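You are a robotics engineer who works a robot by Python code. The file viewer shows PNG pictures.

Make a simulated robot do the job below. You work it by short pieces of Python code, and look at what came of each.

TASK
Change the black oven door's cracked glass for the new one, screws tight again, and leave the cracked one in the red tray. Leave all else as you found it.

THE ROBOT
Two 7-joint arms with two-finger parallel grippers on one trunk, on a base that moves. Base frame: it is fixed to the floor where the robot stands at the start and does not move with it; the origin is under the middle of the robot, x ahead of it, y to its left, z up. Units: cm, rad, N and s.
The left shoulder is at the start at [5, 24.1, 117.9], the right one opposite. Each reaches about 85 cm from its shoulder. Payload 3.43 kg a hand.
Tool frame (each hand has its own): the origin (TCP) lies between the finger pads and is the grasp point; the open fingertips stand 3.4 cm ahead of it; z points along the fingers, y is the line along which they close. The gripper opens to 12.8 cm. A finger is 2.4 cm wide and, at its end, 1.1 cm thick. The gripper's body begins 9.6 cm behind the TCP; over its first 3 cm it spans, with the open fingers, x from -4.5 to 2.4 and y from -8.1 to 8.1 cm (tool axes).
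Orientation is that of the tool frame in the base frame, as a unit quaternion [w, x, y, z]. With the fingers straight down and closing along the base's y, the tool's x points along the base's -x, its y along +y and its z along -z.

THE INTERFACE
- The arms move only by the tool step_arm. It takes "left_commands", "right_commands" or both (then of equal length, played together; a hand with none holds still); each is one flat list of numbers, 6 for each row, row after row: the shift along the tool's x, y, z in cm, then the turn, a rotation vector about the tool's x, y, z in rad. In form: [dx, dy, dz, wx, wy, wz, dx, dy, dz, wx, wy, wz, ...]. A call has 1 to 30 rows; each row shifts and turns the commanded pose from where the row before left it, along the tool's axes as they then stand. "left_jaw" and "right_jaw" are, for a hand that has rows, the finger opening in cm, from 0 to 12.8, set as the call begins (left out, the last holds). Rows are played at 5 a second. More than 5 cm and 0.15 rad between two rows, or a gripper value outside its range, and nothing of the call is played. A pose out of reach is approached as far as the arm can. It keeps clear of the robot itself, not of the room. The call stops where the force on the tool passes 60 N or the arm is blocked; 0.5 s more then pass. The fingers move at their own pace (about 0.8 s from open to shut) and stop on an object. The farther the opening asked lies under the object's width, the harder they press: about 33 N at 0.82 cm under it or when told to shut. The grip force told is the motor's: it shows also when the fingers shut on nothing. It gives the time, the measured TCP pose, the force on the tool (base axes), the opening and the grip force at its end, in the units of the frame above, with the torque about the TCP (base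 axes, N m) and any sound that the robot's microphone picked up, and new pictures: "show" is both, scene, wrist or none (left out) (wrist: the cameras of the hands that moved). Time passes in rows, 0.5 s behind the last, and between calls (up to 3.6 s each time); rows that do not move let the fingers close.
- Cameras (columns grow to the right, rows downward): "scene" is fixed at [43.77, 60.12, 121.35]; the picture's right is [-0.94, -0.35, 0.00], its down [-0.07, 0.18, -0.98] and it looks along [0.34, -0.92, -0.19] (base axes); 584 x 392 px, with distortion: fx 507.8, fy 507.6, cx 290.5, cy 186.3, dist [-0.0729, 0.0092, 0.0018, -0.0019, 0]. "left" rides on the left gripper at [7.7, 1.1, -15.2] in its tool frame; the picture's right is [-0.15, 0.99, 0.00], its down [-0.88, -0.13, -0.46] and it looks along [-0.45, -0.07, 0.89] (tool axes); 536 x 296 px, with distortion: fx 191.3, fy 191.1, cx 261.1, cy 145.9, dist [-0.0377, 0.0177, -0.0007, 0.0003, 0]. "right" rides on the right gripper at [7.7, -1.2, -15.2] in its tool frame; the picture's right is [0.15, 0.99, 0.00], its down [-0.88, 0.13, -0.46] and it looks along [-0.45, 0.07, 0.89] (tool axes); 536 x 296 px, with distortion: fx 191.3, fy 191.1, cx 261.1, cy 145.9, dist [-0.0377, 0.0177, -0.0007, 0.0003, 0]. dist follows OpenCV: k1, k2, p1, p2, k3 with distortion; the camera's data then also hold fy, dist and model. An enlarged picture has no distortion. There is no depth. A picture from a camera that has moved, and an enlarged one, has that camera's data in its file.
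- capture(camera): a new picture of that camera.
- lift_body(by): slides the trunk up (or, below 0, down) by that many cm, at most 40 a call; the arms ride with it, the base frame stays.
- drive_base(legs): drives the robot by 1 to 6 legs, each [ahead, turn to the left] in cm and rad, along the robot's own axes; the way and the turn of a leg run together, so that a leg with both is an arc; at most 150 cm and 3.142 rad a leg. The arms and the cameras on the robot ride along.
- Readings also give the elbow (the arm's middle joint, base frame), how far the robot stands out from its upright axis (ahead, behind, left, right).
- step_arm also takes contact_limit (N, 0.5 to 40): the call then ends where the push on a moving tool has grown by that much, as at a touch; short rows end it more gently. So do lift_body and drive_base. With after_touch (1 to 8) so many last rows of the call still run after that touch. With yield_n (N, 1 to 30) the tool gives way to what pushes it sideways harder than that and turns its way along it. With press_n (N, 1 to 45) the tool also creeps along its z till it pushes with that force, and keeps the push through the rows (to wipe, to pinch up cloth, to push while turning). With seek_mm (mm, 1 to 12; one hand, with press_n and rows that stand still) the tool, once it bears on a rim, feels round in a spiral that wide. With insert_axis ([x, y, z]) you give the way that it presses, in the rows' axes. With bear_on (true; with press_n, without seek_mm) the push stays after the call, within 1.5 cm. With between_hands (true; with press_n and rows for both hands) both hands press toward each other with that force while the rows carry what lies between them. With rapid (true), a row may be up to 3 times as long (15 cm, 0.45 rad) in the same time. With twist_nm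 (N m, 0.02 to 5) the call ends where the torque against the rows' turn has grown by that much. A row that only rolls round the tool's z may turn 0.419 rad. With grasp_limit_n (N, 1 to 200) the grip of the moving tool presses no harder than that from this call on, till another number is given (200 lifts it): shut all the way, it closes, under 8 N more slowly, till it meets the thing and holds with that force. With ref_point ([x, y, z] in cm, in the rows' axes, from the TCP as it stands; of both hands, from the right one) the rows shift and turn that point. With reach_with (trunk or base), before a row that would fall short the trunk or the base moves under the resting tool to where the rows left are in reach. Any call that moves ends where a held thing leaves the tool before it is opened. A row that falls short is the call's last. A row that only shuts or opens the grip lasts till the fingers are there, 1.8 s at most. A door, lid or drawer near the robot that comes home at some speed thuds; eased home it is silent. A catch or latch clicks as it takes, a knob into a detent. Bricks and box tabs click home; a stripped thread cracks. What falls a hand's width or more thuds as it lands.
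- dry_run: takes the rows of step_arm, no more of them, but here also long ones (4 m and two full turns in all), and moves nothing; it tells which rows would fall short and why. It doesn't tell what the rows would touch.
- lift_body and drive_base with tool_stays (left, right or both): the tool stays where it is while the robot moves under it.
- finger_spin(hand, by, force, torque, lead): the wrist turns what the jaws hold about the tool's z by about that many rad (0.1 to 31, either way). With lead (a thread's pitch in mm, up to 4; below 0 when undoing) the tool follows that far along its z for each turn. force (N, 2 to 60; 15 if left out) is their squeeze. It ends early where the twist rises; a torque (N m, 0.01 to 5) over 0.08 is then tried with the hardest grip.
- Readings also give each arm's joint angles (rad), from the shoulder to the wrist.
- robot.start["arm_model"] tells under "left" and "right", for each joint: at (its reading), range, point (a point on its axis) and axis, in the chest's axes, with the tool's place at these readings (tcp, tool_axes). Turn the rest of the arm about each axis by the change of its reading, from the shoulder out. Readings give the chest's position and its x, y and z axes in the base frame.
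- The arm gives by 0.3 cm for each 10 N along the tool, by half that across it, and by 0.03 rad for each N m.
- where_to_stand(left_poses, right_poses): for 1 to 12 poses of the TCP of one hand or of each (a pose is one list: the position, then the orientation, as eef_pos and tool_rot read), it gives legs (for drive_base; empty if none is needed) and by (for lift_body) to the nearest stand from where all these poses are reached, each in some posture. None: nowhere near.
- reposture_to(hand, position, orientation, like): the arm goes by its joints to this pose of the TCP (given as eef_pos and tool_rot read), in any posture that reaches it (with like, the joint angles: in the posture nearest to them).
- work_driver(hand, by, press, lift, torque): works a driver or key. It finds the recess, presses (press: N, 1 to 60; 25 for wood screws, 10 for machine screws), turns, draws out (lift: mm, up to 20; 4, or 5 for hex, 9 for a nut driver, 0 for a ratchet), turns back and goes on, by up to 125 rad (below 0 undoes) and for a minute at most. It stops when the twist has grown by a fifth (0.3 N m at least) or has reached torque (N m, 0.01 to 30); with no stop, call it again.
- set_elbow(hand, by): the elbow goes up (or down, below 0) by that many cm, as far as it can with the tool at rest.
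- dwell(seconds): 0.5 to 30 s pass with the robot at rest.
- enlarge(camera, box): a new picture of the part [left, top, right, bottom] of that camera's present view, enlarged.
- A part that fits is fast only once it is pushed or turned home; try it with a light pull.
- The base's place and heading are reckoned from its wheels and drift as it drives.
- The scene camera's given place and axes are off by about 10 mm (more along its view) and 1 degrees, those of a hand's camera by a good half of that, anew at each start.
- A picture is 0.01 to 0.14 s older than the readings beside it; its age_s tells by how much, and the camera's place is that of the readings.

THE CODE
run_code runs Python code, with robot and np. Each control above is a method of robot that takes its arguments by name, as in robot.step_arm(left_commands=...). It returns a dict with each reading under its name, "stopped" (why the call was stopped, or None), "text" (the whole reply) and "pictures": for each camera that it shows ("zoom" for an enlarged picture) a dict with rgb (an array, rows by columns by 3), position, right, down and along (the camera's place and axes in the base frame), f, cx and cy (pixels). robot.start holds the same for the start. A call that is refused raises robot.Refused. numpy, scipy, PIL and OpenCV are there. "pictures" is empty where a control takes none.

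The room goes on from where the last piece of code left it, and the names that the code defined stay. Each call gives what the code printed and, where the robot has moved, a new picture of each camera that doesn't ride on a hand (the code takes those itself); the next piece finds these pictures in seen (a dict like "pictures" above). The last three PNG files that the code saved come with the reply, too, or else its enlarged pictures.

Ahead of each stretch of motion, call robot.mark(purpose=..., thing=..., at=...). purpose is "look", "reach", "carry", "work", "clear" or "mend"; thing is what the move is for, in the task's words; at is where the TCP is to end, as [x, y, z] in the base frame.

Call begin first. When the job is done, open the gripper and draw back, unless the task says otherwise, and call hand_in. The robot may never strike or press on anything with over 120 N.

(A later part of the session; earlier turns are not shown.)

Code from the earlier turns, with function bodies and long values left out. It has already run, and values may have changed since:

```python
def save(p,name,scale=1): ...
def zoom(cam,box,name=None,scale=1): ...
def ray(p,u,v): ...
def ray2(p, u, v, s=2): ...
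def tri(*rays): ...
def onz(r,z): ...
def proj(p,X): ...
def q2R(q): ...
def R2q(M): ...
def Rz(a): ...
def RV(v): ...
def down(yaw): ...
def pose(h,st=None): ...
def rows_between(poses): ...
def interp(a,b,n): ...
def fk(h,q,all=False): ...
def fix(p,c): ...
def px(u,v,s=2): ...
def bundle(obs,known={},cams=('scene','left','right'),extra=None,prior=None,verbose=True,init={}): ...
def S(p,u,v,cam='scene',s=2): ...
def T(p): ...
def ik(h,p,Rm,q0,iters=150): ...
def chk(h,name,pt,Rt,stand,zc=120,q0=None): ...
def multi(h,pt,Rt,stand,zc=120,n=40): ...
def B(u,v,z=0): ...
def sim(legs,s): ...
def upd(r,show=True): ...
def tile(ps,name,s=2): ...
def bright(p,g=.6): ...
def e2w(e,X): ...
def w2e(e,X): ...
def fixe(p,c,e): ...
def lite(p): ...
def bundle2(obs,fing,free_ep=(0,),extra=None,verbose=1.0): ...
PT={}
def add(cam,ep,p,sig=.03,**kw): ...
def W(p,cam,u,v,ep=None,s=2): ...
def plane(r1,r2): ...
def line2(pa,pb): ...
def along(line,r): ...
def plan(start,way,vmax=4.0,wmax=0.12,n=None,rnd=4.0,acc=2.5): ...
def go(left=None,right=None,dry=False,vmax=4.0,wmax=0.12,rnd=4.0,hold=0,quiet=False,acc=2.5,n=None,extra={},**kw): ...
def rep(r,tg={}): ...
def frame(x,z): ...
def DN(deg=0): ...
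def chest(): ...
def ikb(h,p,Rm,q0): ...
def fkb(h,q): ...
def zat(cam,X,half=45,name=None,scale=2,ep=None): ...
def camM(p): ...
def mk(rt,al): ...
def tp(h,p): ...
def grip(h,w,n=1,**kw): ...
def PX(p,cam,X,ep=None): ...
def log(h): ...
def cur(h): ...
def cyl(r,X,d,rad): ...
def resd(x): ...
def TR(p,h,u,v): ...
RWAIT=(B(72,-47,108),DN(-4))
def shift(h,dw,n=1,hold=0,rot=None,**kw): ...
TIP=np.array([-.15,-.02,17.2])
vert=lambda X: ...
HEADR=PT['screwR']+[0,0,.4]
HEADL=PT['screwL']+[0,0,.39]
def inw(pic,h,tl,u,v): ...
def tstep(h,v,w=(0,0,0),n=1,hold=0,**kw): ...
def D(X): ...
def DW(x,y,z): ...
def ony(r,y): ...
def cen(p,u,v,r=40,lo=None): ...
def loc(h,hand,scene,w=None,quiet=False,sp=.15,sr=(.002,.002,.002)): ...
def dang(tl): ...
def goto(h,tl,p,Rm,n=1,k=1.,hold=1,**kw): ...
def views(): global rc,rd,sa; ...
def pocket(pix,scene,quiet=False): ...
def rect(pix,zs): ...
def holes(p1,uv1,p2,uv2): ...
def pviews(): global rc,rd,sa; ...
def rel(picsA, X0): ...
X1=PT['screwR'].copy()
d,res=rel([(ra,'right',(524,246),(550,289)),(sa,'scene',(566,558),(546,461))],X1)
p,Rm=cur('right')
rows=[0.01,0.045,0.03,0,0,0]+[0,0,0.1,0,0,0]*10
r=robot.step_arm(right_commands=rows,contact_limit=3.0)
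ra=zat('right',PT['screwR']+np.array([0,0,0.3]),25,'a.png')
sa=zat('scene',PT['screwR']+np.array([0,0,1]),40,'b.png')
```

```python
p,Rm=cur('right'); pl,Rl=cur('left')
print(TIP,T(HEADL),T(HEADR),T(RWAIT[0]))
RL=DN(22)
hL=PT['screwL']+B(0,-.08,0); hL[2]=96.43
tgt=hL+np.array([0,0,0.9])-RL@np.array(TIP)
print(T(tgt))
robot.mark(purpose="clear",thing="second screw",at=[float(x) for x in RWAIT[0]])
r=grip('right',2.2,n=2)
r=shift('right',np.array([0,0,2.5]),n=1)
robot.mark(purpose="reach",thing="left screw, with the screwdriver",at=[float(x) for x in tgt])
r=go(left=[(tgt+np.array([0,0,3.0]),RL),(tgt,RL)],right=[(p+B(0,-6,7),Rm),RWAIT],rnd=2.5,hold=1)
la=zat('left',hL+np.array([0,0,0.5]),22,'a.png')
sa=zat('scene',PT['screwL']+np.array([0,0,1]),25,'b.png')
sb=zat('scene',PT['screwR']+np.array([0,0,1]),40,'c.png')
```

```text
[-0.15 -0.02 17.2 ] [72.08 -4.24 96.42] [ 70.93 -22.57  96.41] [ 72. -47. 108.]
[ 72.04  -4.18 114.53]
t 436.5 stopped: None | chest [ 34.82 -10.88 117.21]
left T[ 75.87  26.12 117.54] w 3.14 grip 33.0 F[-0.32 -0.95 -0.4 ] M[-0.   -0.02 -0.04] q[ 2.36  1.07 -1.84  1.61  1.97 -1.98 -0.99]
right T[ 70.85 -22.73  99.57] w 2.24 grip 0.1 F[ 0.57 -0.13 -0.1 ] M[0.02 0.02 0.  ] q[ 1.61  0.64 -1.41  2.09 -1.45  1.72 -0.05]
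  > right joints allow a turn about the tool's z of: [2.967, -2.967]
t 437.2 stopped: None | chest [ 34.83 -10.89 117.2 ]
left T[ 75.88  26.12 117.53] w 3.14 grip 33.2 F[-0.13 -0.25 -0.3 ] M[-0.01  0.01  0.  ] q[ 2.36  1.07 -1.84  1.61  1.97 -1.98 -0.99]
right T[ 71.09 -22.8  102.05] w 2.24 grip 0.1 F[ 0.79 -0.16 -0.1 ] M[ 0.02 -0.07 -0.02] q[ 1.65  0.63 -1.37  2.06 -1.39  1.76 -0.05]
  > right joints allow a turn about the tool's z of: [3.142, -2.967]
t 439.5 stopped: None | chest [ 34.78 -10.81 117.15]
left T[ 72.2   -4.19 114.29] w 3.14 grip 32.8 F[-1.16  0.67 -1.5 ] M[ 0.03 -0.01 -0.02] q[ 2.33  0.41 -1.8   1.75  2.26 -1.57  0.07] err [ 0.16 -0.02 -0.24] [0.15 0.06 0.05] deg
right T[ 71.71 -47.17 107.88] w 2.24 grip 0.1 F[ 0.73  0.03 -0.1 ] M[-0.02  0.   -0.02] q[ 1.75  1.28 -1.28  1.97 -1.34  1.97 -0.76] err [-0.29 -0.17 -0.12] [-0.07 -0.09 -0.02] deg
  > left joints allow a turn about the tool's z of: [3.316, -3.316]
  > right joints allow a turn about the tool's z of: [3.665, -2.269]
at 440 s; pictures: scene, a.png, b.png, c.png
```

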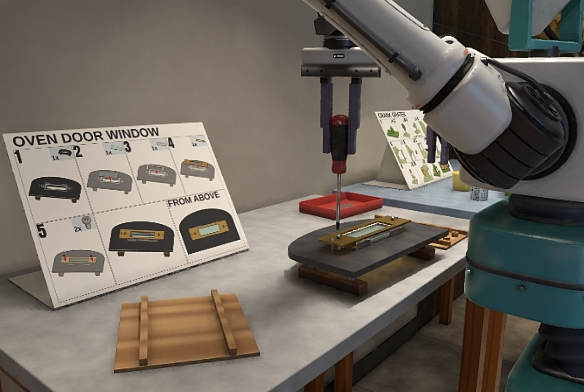

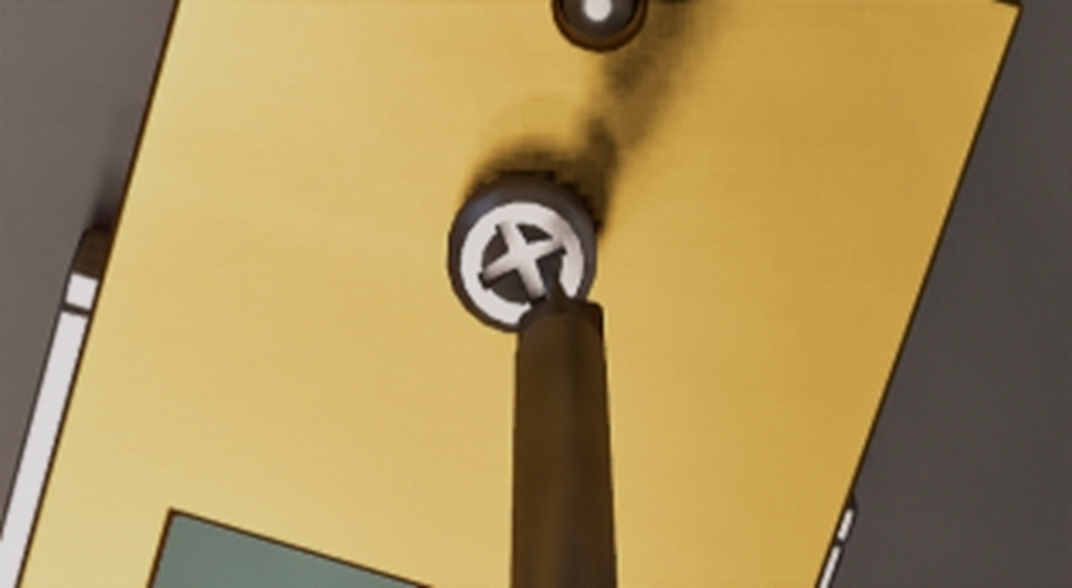

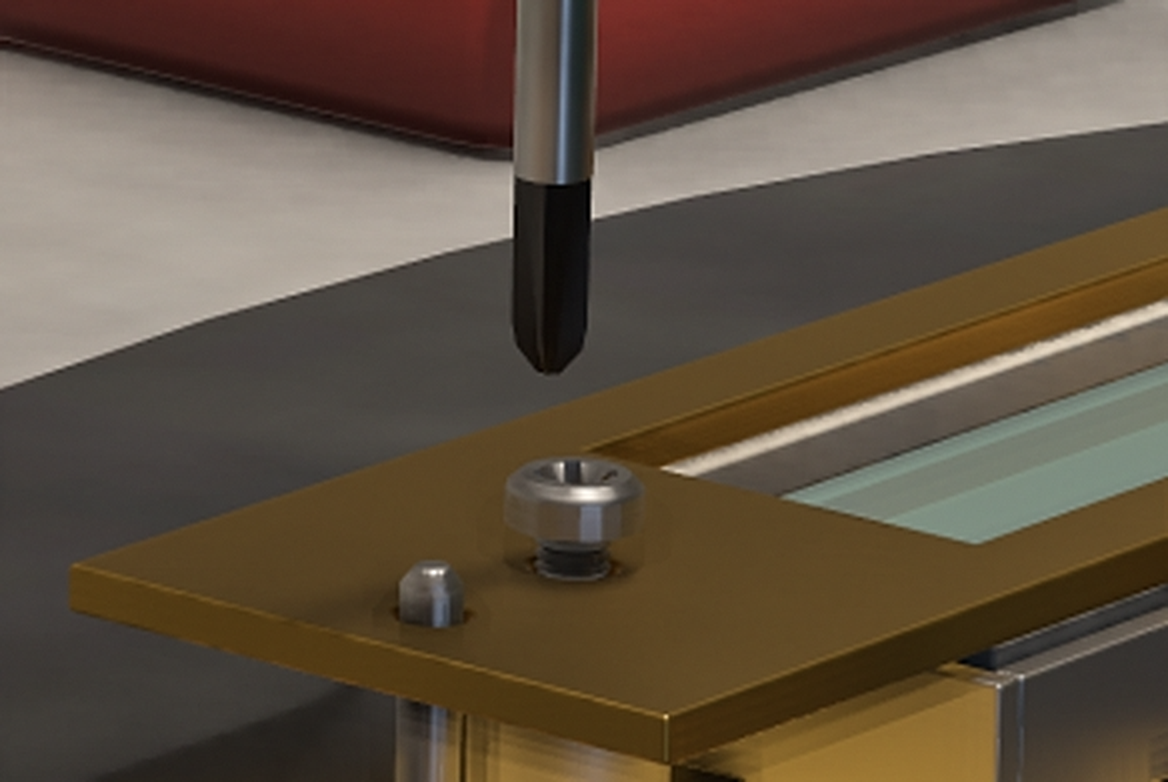

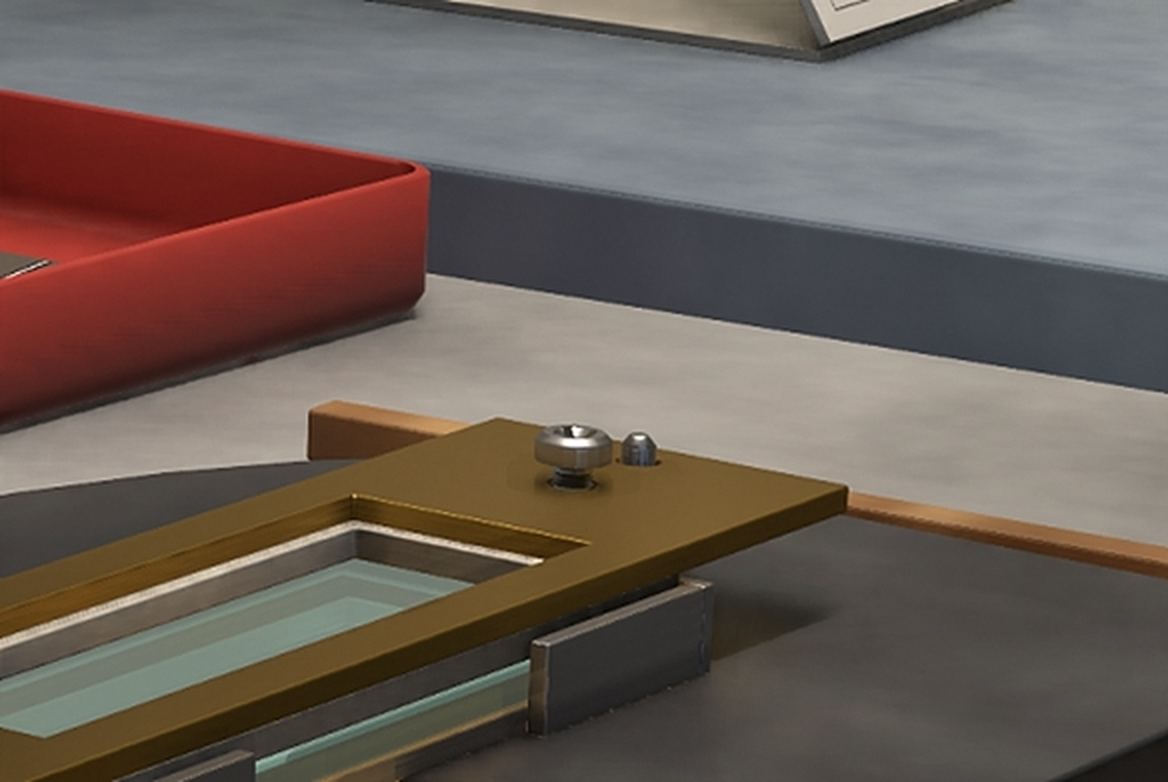

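```python
pl,Rl=cur('left')
print('tip px by TIP',PX(la,'left',pl+Rl@np.array(TIP)))
for uv in [(553,290),(553,305),(556,320)]:
    d,res=rel([(la,'left',(523,263),uv),(sa,'scene',(574,472),(549,373))],hL)
    print(uv,d,res,Rl.T@d)
o,dd=TR(la,'left',553,290); print(o+dd*(17.2-o[2])/dd[2])
```

```text
tip px by TIP [556.67 297.29]
(553, 290) [ 0.22 -0.01  0.77] 0.007129256233746162 [-0.03  0.22 -0.77]
(553, 305) [ 0.23 -0.12  0.74] 0.024966014096406752 [-0.13  0.22 -0.74]
(556, 320) [ 0.25 -0.23  0.71] 0.03360573472200201 [-0.25  0.23 -0.71]
[-0.12 -0.08 17.2 ]
at 440 s; pictures: none, as the robot has not moved
```

```python
r=tstep('left',(0.04,-0.17,0.15),n=1,hold=1)
la=zat('left',hL+np.array([0,0,0.5]),22,'a.png')
sa=zat('scene',PT['screwL']+np.array([0,0,1]),25,'b.png')
pl,Rl=cur('left')
print('tip px by TIP',PX(la,'left',pl+Rl@np.array([-.15,-.06,17.2])))
```

```text
t 440.1 stopped: None | chest [ 34.79 -10.82 117.15]
left T[ 72.06  -4.16 114.29] w 3.14 grip 32.8 F[-0.03 -0.22 -0.9 ] M[-0.01  0.03  0.01] q[ 2.33  0.42 -1.79  1.76  2.26 -1.56  0.07]
right T[ 71.71 -47.14 107.87] w 2.24 grip 0.0 F[-0.7  -0.75  0.3 ] M[ 0.03  0.02 -0.02] q[ 1.75  1.28 -1.28  1.97 -1.34  1.97 -0.76]
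  > left joints allow a turn about the tool's z of: [3.316, -3.316]
tip px by TIP [539.62 284.35]
at 440 s; pictures: scene, a.png, b.png
```

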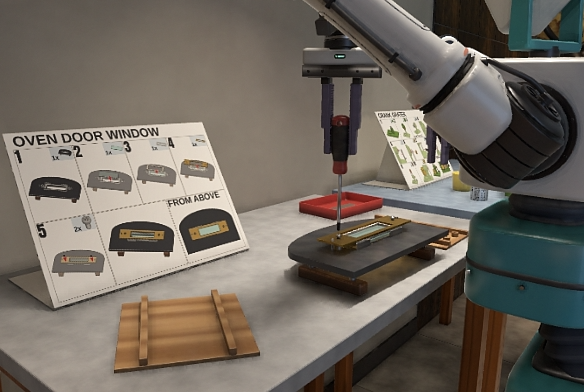

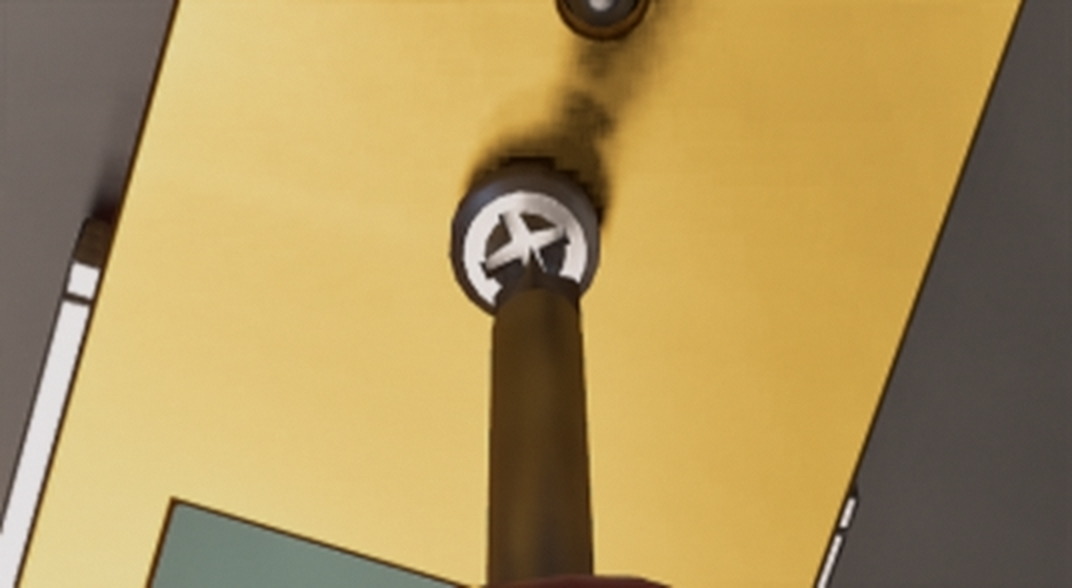

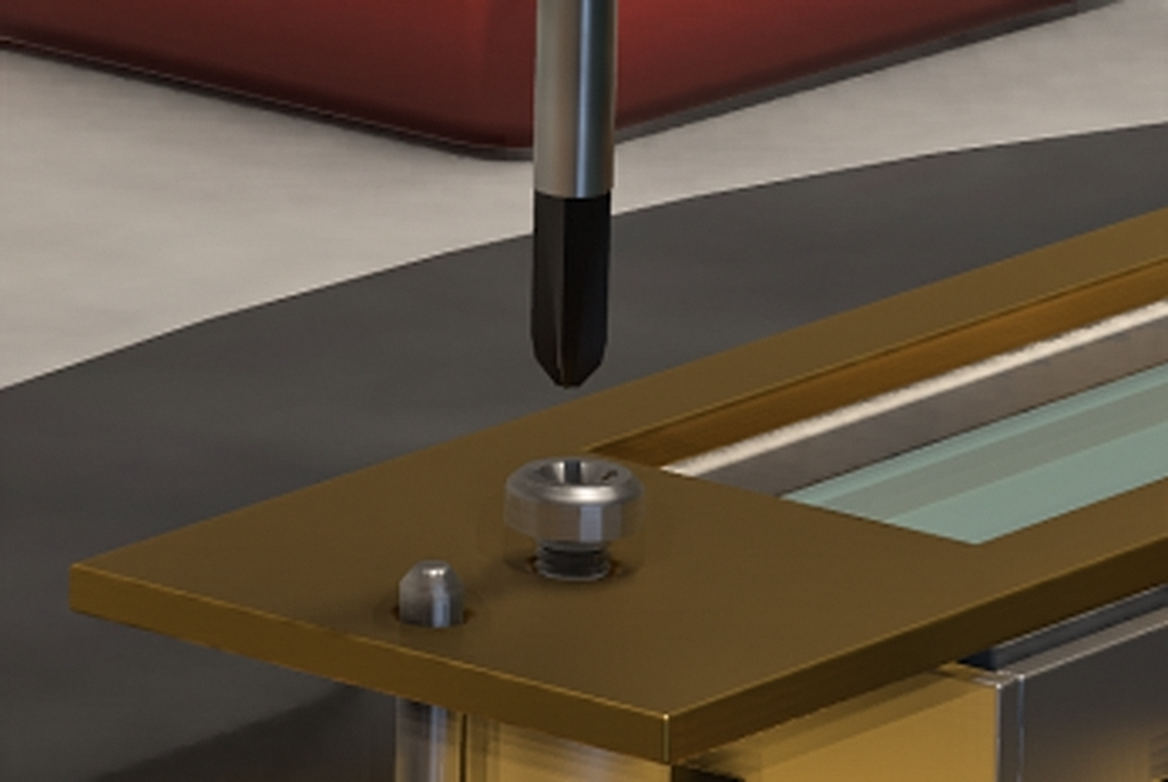

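```python
pl,Rl=cur('left')
robot.mark(purpose="work",thing="left screw",at=[float(x) for x in pl+np.array([0,0,-1.2])])
r=robot.work_driver(hand='left',by=22,press=10,lift=4); upd(r,False); rep(r)
print(r['text'][:1500])
la=zat('left',hL+np.array([0,0,0.5]),22,'a.png')
sa=zat('scene',PT['screwL']+np.array([0,0,1]),25,'b.png')
sb=zat('scene',PT['screwL']+np.array([0,0,1]),40,'c.png')
```

```text
t 493.3 stopped: None | chest [ 34.78 -10.82 117.18]
left T[ 72.    -4.26 113.5 ] w 3.14 grip 32.3 F[-0.41 -0.34 -0.8 ] M[ 0.   -0.01  0.  ] q[ 1.78  0.37 -1.15  1.78  1.88 -2.   -2.26]
right T[ 71.89 -47.05 107.91] w 2.24 grip 0.0 F[ 0.04  0.85 -0.6 ] M[ 0.02 -0.02  0.02] q[ 1.74  1.28 -1.28  1.97 -1.34  1.96 -0.76]
  > turned: 15.848
t: 493.3
left_eef_pos: [67.16, -26.3, 113.5]
left_tool_rot: [0.001, 0.89, -0.455, 0.003]
left_ft_force: [-0.5, -0.2, -0.8]
left_moment: [0.0, -0.01, 0.0]
left_width: 3.14
left_grip_force: 32.3
left_joint angles: [1.777, 0.374, -1.152, 1.778, 1.88, -1.997, -2.258]
left_elbow: [72.46, 0.35, 123.98]
right_eef_pos: [53.83, -66.96, 107.91]
right_tool_rot: [0.001, 0.829, 0.559, 0.0]
right_ft_force: [0.3, 0.8, -0.6]
right_moment: [0.01, -0.02, 0.02]
right_width: 2.24
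right_grip_force: 0.0
right_joint angles: [1.744, 1.276, -1.283, 1.967, -1.34, 1.963, -0.759]
right_elbow: [27.86, -76.49, 119.76]
trunk travel left (down, up): [-34.4, 5.7]
robot x, y, heading: [29.95, -21.53, -0.315]
stands out: [45.0, 28.0, 40.1, 59.8]
chest position: [29.73, -21.04, 117.18]
chest axes: [[0.9499, -0.3127, 0.0], [0.3127, 0.9499, 0.0001], [-0.0001, 0.0, 1.0]]
turned: 15.848
at 493 s; pictures: scene, a.png, b.png, c.png
```

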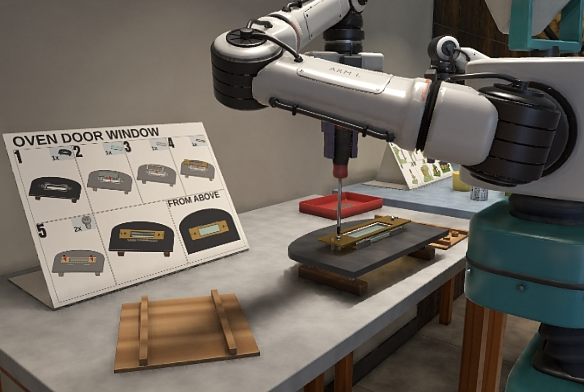

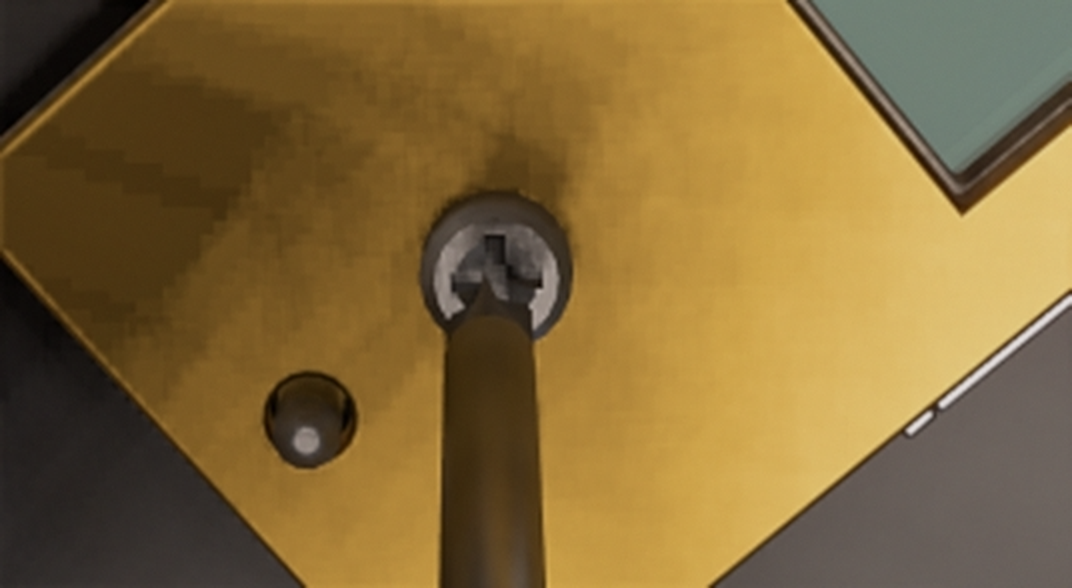

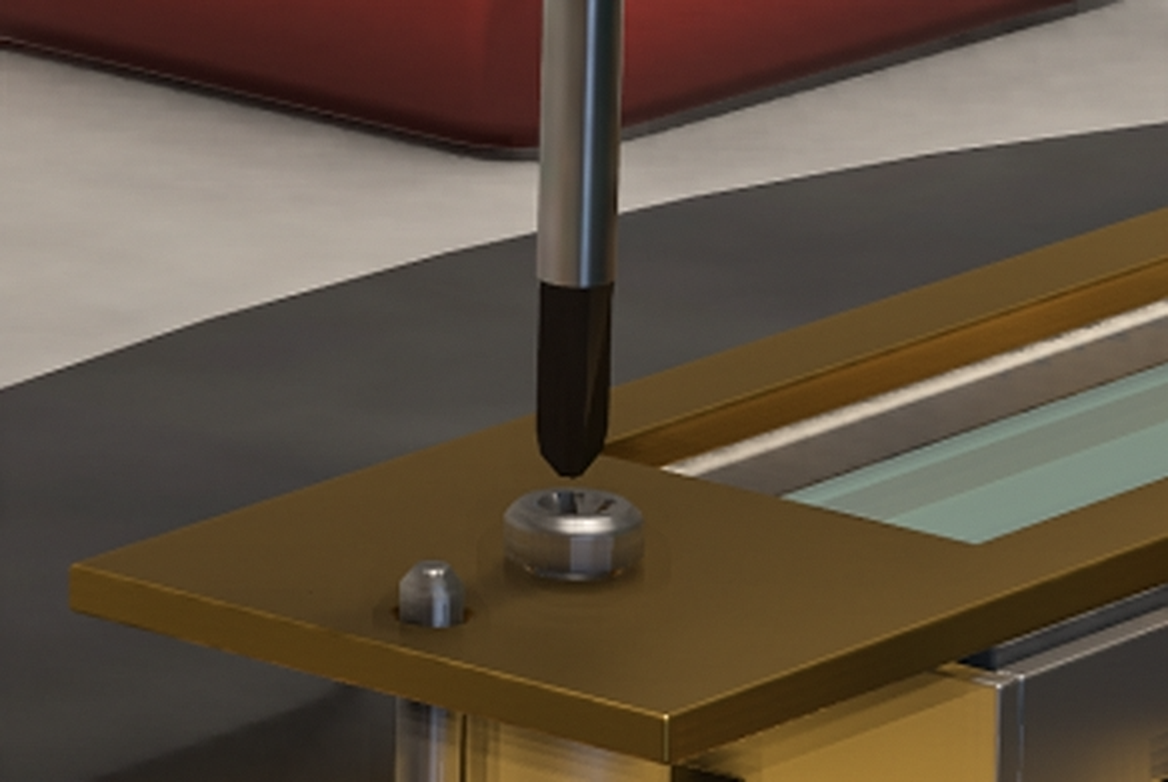

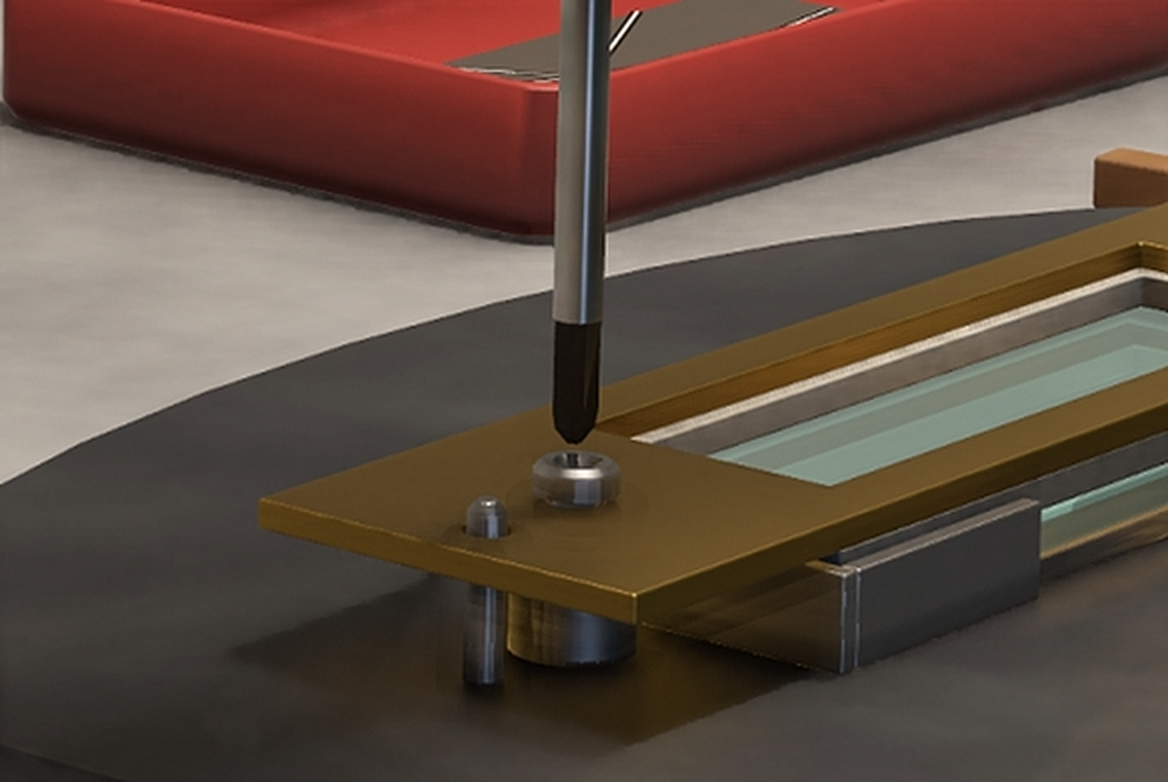

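```python
pl,Rl=cur('left')
RL2=frame(Rl[:,0]*np.array([1,1,0]),np.array([0,0,-1.]))
print(np.round(Rl,3),np.round(RL2,3))
# tip offset learnt at the left screw
tipw=pl+Rl@np.array(TIP); print(T(tipw))
hR=PT['screwR']+B(0,-.08,0); hR[2]=96.43
tgt=hR+np.array([0,0,0.75])-RL2@np.array(TIP)
path=[(pl+np.array([0,0,2.2]),RL2),(tgt+np.array([0,0,1.6]),RL2),(tgt,RL2)]
go(left=path,rnd=1.2,dry=True)
```

```text
[[ 0.58 -0.81  0.01]
 [-0.81 -0.58 -0.01]
 [ 0.01 -0.   -1.  ]] [[ 0.58 -0.81  0.  ]
 [-0.81 -0.58  0.  ]
 [ 0.   -0.   -1.  ]]
[72.06 -4.12 96.34]
8 rows: every row is in reach
at 493 s; pictures: scene
```

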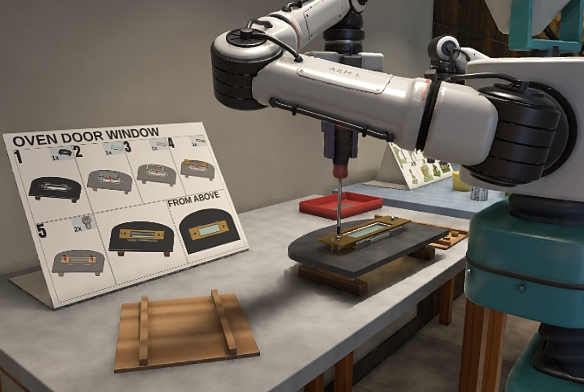

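```python
robot.mark(purpose="reach",thing="right screw, with the screwdriver",at=[float(x) for x in tgt])
r=go(left=path,rnd=1.2,hold=1)
la=zat('left',hR+np.array([0,0,0.5]),22,'a.png')
sa=zat('scene',PT['screwR']+np.array([0,0,1]),22,'b.png')
pl,Rl=cur('left')
print('tip px by TIP',PX(la,'left',pl+Rl@np.array([-.15,-.06,17.2])))
```

```text
t 495.2 stopped: None | chest [ 34.79 -10.81 117.13]
left T[ 70.88 -22.84 114.33] w 3.14 grip 32.6 F[-0.42 -0.66 -0.8 ] M[-0.03  0.04 -0.01] q[ 2.04 -0.17 -1.42  1.24  1.99 -1.78 -2.28] err [-0.16 -0.09 -0.05] [ 0.11 -0.02  0.08] deg
right T[ 71.9  -47.03 107.9 ] w 2.24 grip 0.1 F[ 0.13 -0.06  0.2 ] M[0.   0.03 0.02] q[ 1.75  1.28 -1.28  1.97 -1.34  1.97 -0.76]
  > left joints allow a turn about the tool's z of: [0.698, -4.538]
tip px by TIP [553.75 307.85]
at 495 s; pictures: scene, a.png, b.png
```

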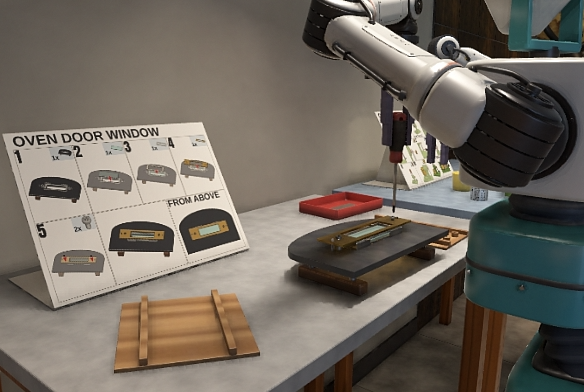

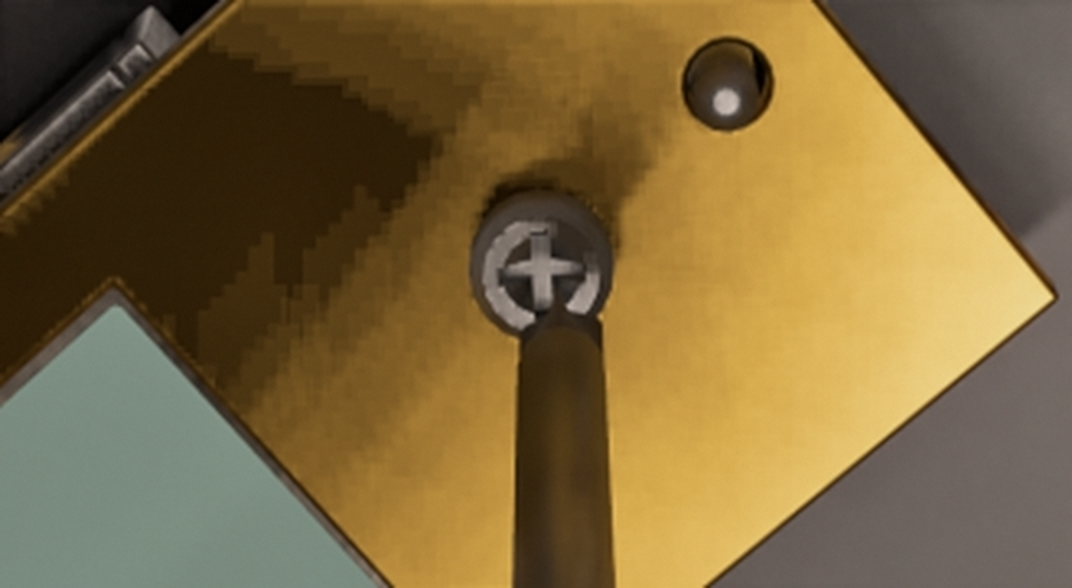

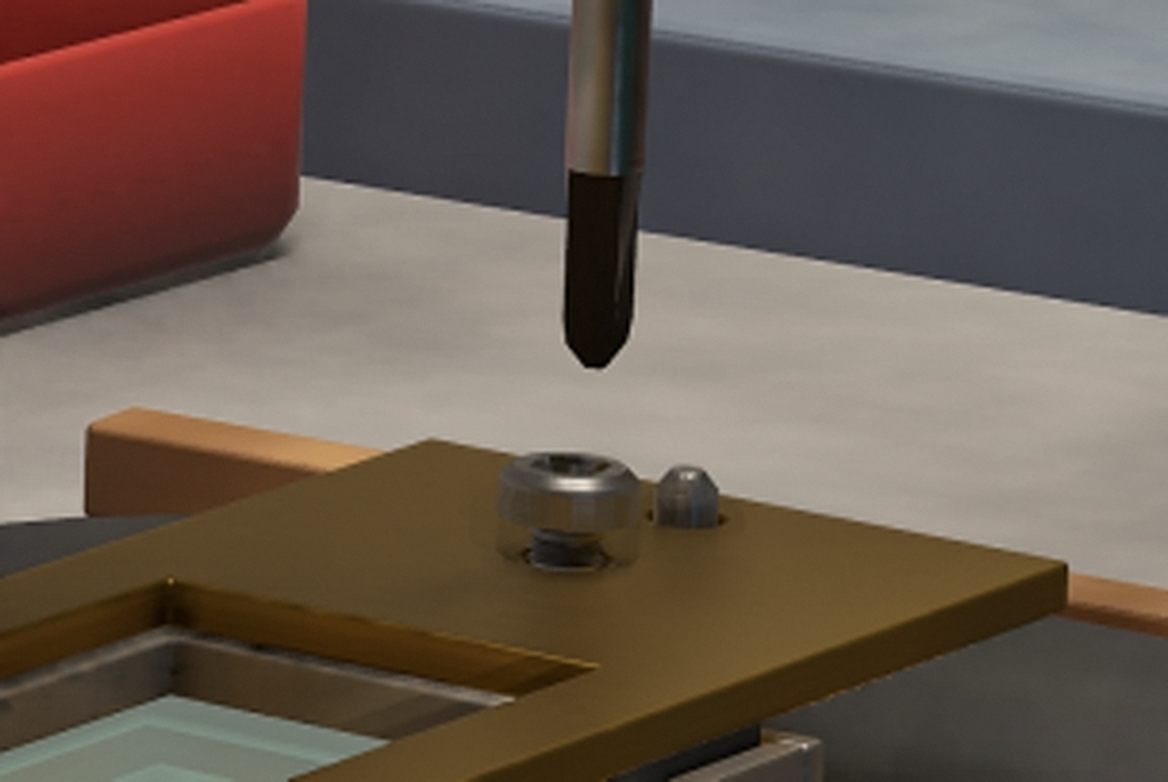

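```python
d,res=rel([(la,'left',(541,277),(555,310)),(sa,'scene',(570,465),(595,367))],hR)
e=Rl.T@d; print(d,res,e)
r=tstep('left',(-0.8*e[0],-0.8*e[1],0.12),n=1,hold=1)
la=zat('left',hR+np.array([0,0,0.5]),22,'a.png')
sa=zat('scene',PT['screwR']+np.array([0,0,1]),22,'b.png')
pl,Rl=cur('left')
print('tip px by TIP',PX(la,'left',pl+Rl@np.array([-.15,-.06,17.2])))
```

```text
[-0.13 -0.01  0.79] 0.02086084860410864 [-0.07  0.11 -0.79]
t 495.8 stopped: None | chest [ 34.64 -11.01 117.37]
left T[ 70.86 -22.94 114.26] w 3.14 grip 32.9 F[ 0.3  -1.58 -1.  ] M[ 0.01 -0.02  0.02] q[ 2.04 -0.16 -1.44  1.24  2.   -1.76 -2.29]
right T[ 71.87 -47.06 107.9 ] w 2.24 grip 0.1 F[-0.63 -0.31  0.3 ] M[ 0.02  0.02 -0.01] q[ 1.74  1.28 -1.28  1.97 -1.34  1.96 -0.76]
  > left joints allow a turn about the tool's z of: [0.698, -4.538]
tip px by TIP [542.33 296.11]
at 496 s; pictures: scene, a.png, b.png
```

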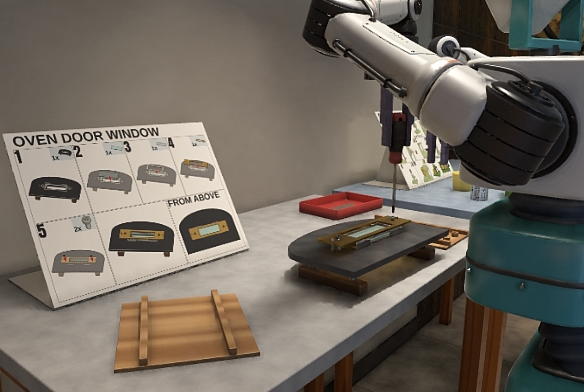

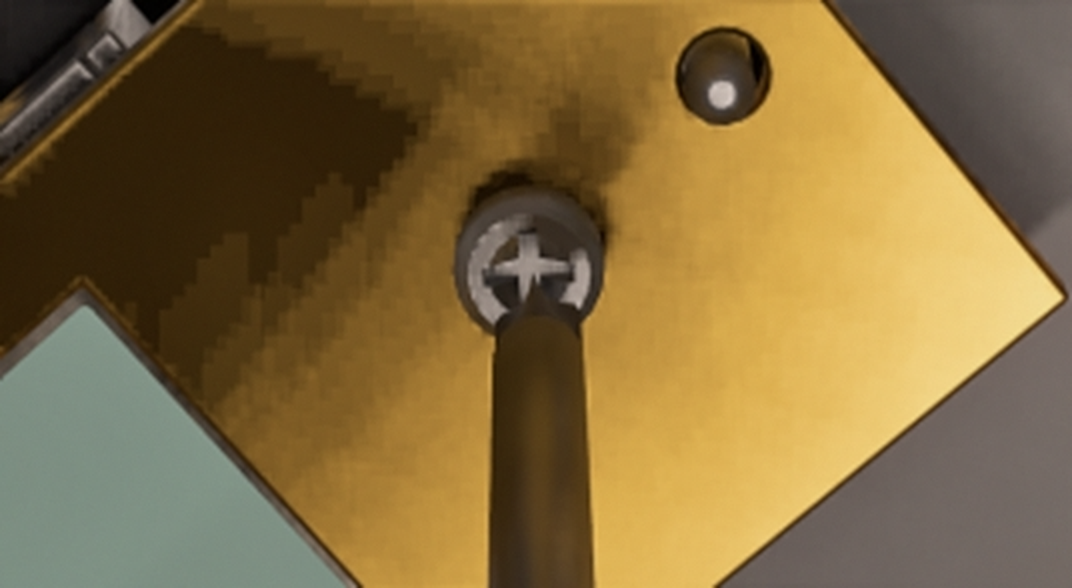

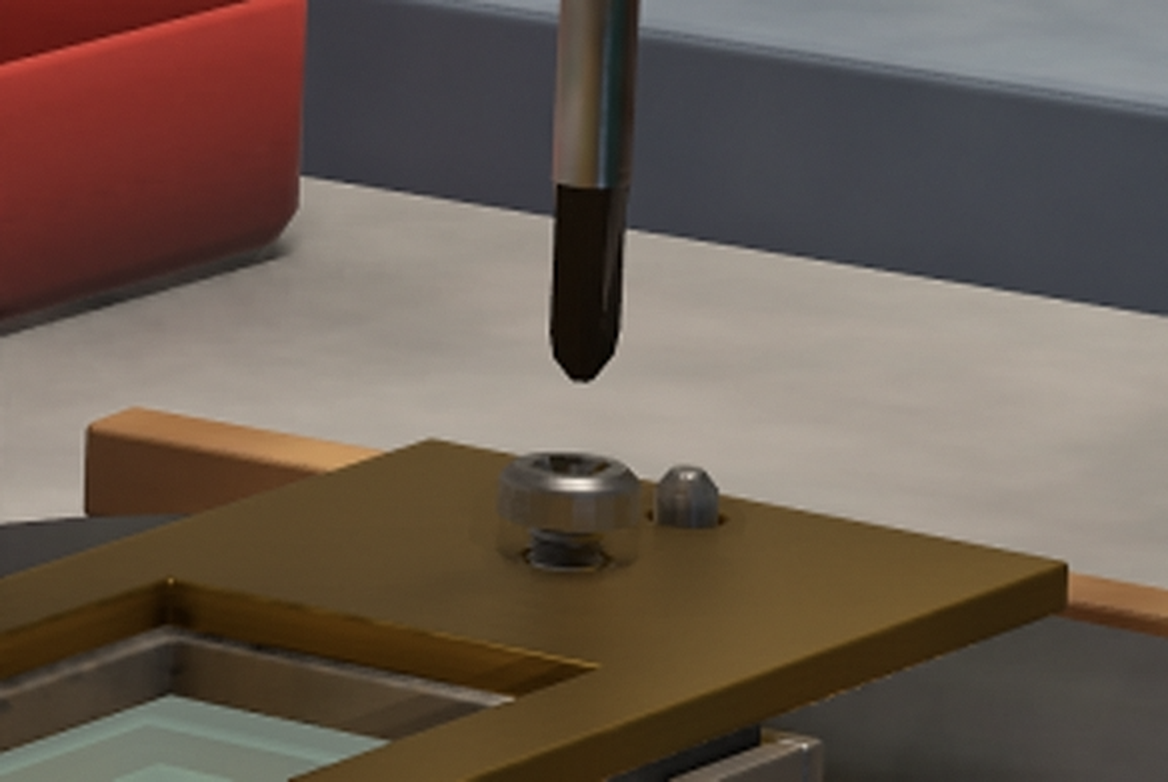

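```python
pl,Rl=cur('left')
robot.mark(purpose="work",thing="right screw",at=[float(x) for x in pl+np.array([0,0,-1.2])])
r=robot.work_driver(hand='left',by=30,press=10,lift=4); upd(r,False); rep(r)
print([l for l in r['text'].split('\n')[18:]])
la=zat('left',hR+np.array([0,0,0.5]),22,'a.png')
sa=zat('scene',PT['screwR']+np.array([0,0,1]),22,'b.png')
sb=zat('scene',PT['screwR']+np.array([0,0,1]),40,'c.png')
```

```text
t 553.4 stopped: None | chest [ 34.66 -11.   117.41]
left T[ 70.69 -22.68 113.63] w 3.14 grip 32.3 F[ 0.16  0.16 -1.8 ] M[-0.03  0.01  0.  ] q[ 1.83 -0.19 -1.19  1.3   1.73 -1.94 -2.27]
right T[ 71.89 -47.04 107.92] w 2.24 grip 0.0 F[ 0.16 -0.16  0.3 ] M[-0.04  0.02 -0.01] q[ 1.74  1.28 -1.28  1.97 -1.34  1.96 -0.76]
  > turned: 10.734
['robot x, y, heading: [29.95, -21.52, -0.315]', 'stands out: [43.8, 28.0, 30.0, 59.8]', 'chest position: [29.56, -21.17, 117.41]', 'chest axes: [[0.9499, -0.3126, 0.0], [0.3126, 0.9499, -0.0001], [0.0001, 0.0001, 1.0]]', 'turned: 10.734']
at 553 s; pictures: scene, a.png, b.png, c.png
```

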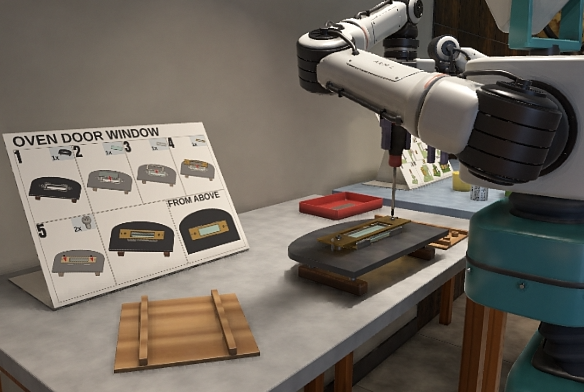

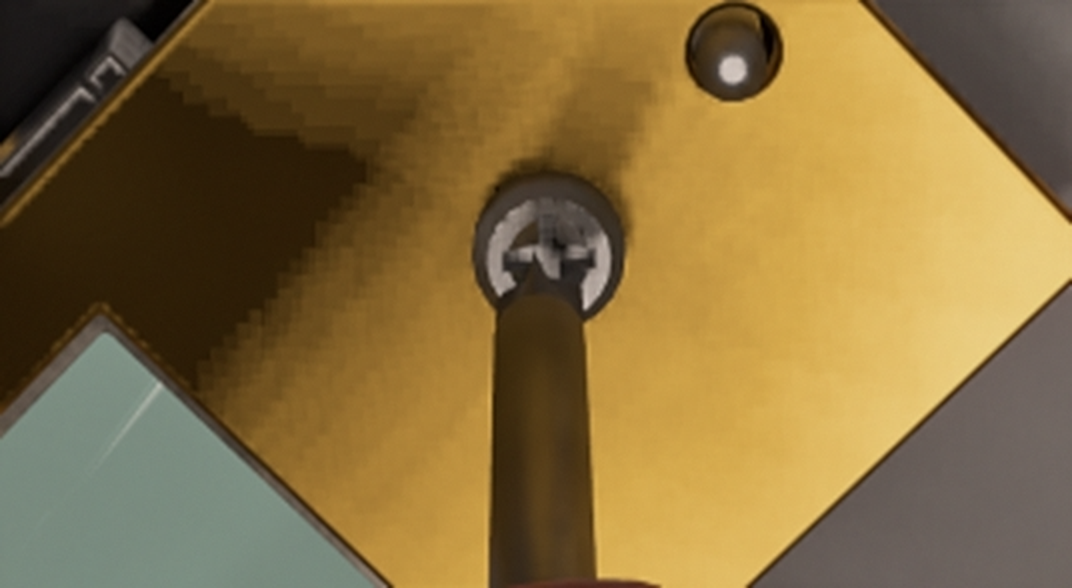

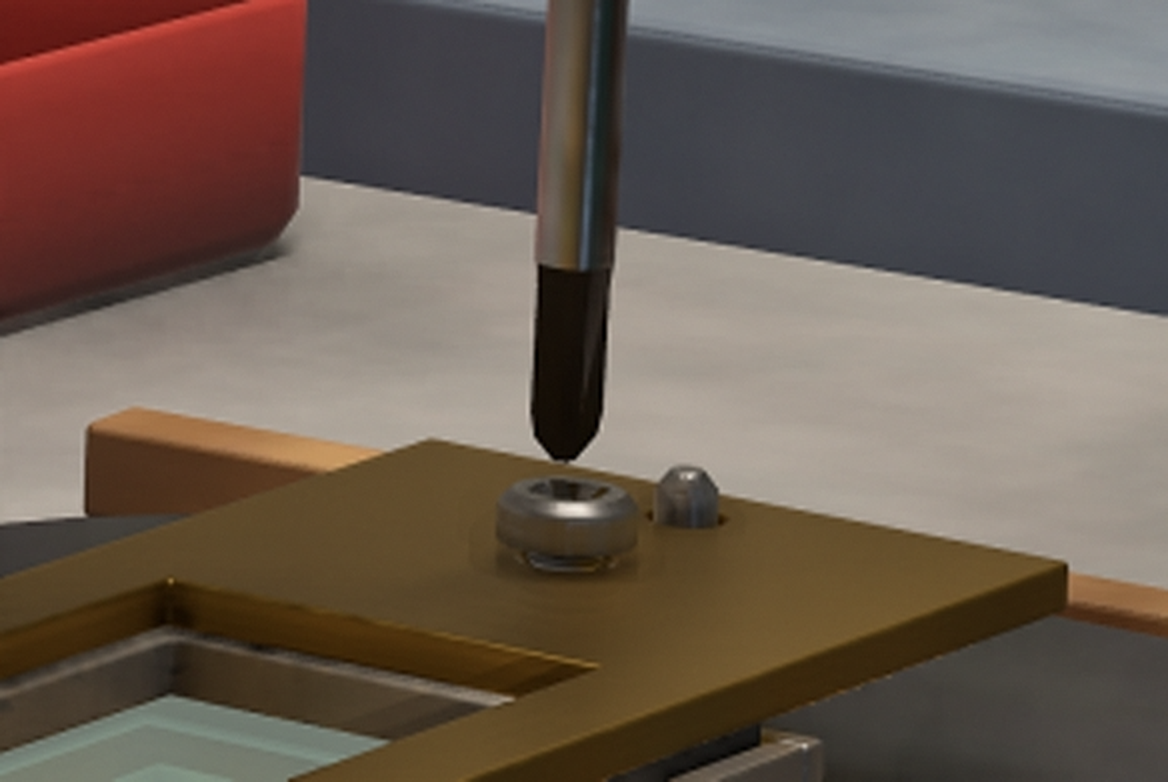

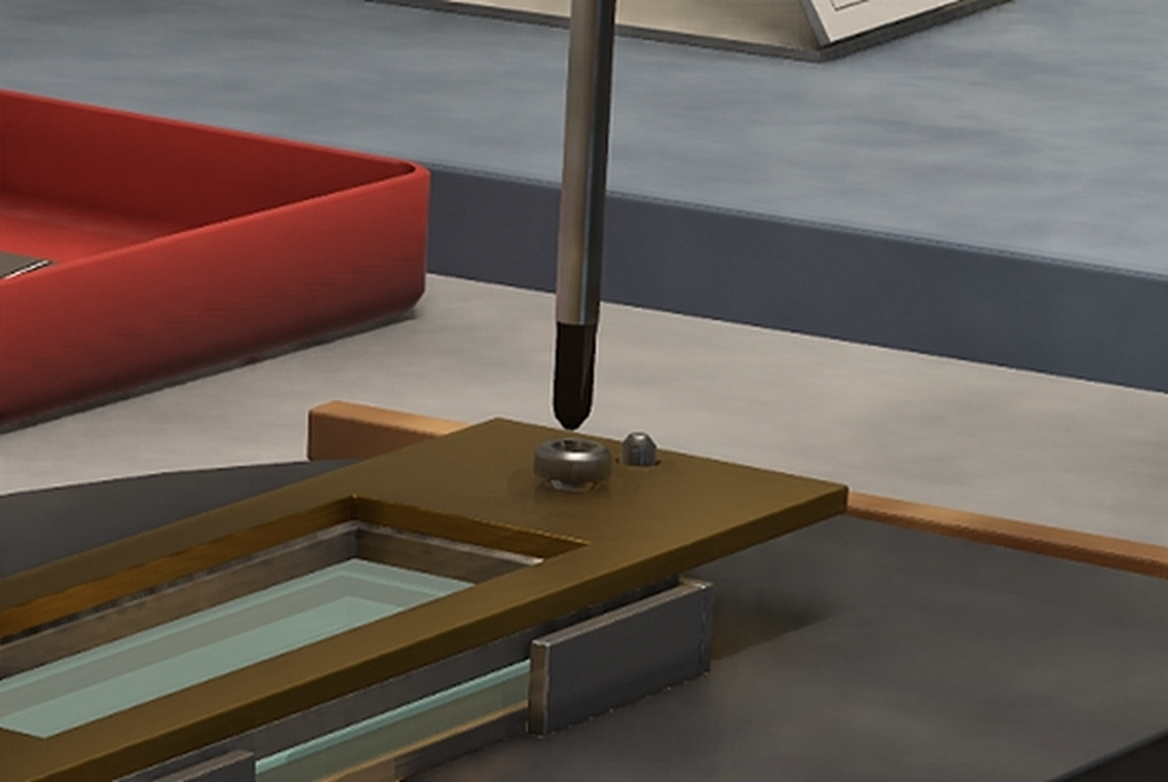

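```python
gc=(PT['screwL']+PT['screwR'])/2; gc[2]=94.6
lg=zat('left',gc+B(0,-3,0),60,'a.png')
sg=zat('scene',gc,45,'b.png')
```

```text
at 553 s; pictures: a.png, b.png
```

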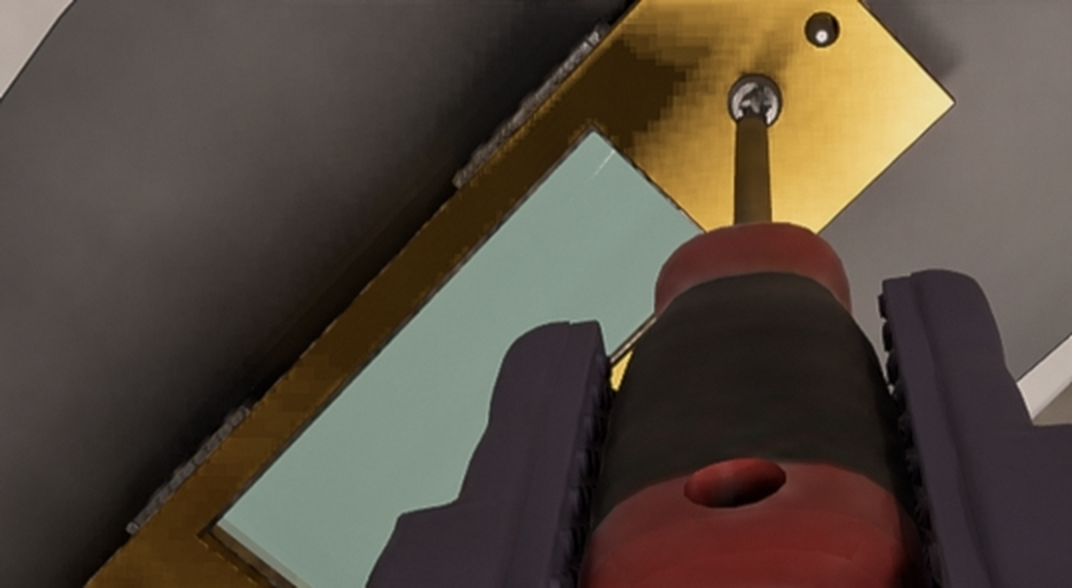

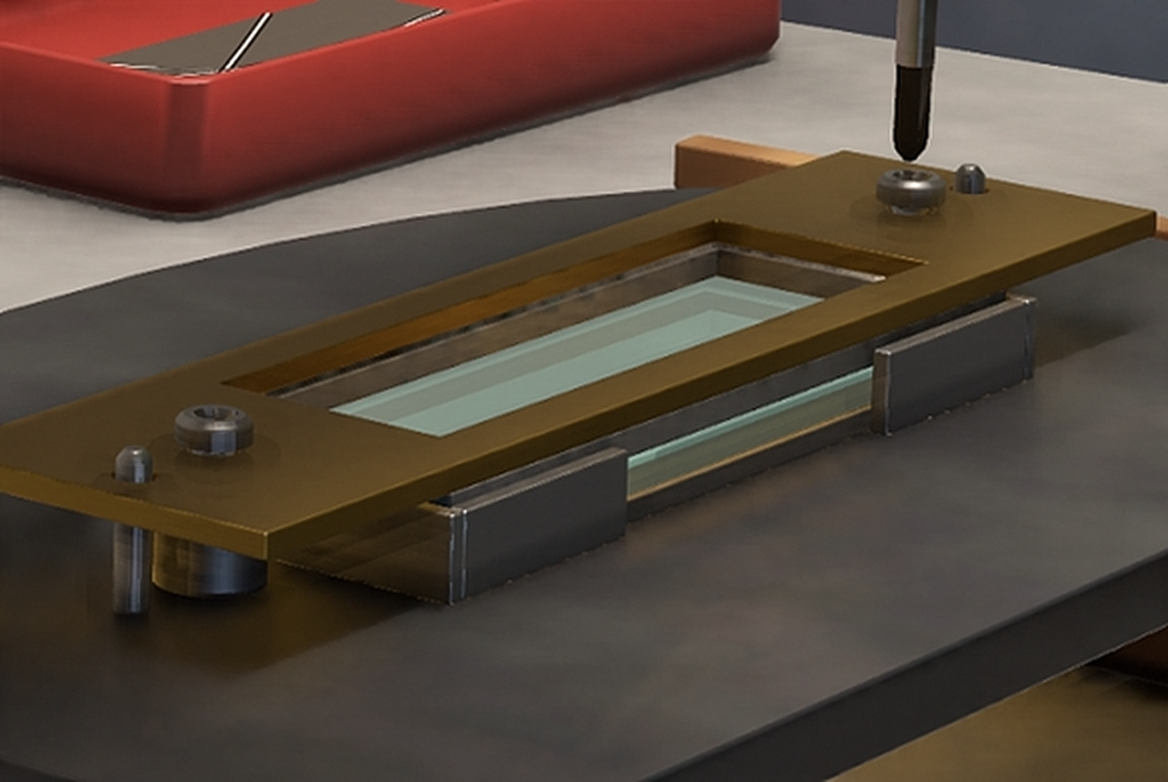

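```python
pl,Rl=cur('left'); print(np.degrees(np.arccos(-Rl[2,2])))
r=robot.work_driver(hand='left',by=20,press=10,lift=4); upd(r,False); rep(r)
print([l for l in r['text'].split('\n')[22:]], r['stopped'])
la=zat('left',hR+np.array([0,0,0.5]),22,'a.png')
sa=zat('scene',PT['screwR']+np.array([0,0,1]),22,'b.png')
sb=zat('scene',PT['screwR']+np.array([0,0,1]),40,'c.png')
```

```text
1.0205281907666257
t 596.6 stopped: the twist has grown | chest [ 34.76 -11.01 117.43]
left T[ 70.86 -22.8  112.81] w 3.14 grip 32.9 F[-0.53  0.35  0.3 ] M[0.   0.05 0.01] q[ 1.87 -0.18 -1.27  1.31  1.78 -1.88 -1.93]
right T[ 71.87 -47.05 107.91] w 2.24 grip 0.0 F[-0.06  0.19 -0.3 ] M[0.   0.   0.01] q[ 1.74  1.28 -1.29  1.97 -1.34  1.96 -0.76]
  > turned: 15.394
  > stopped: the twist has grown
['turned: 15.394', 'stopped: the twist has grown'] the twist has grown
at 597 s; pictures: scene, a.png, b.png, c.png
```

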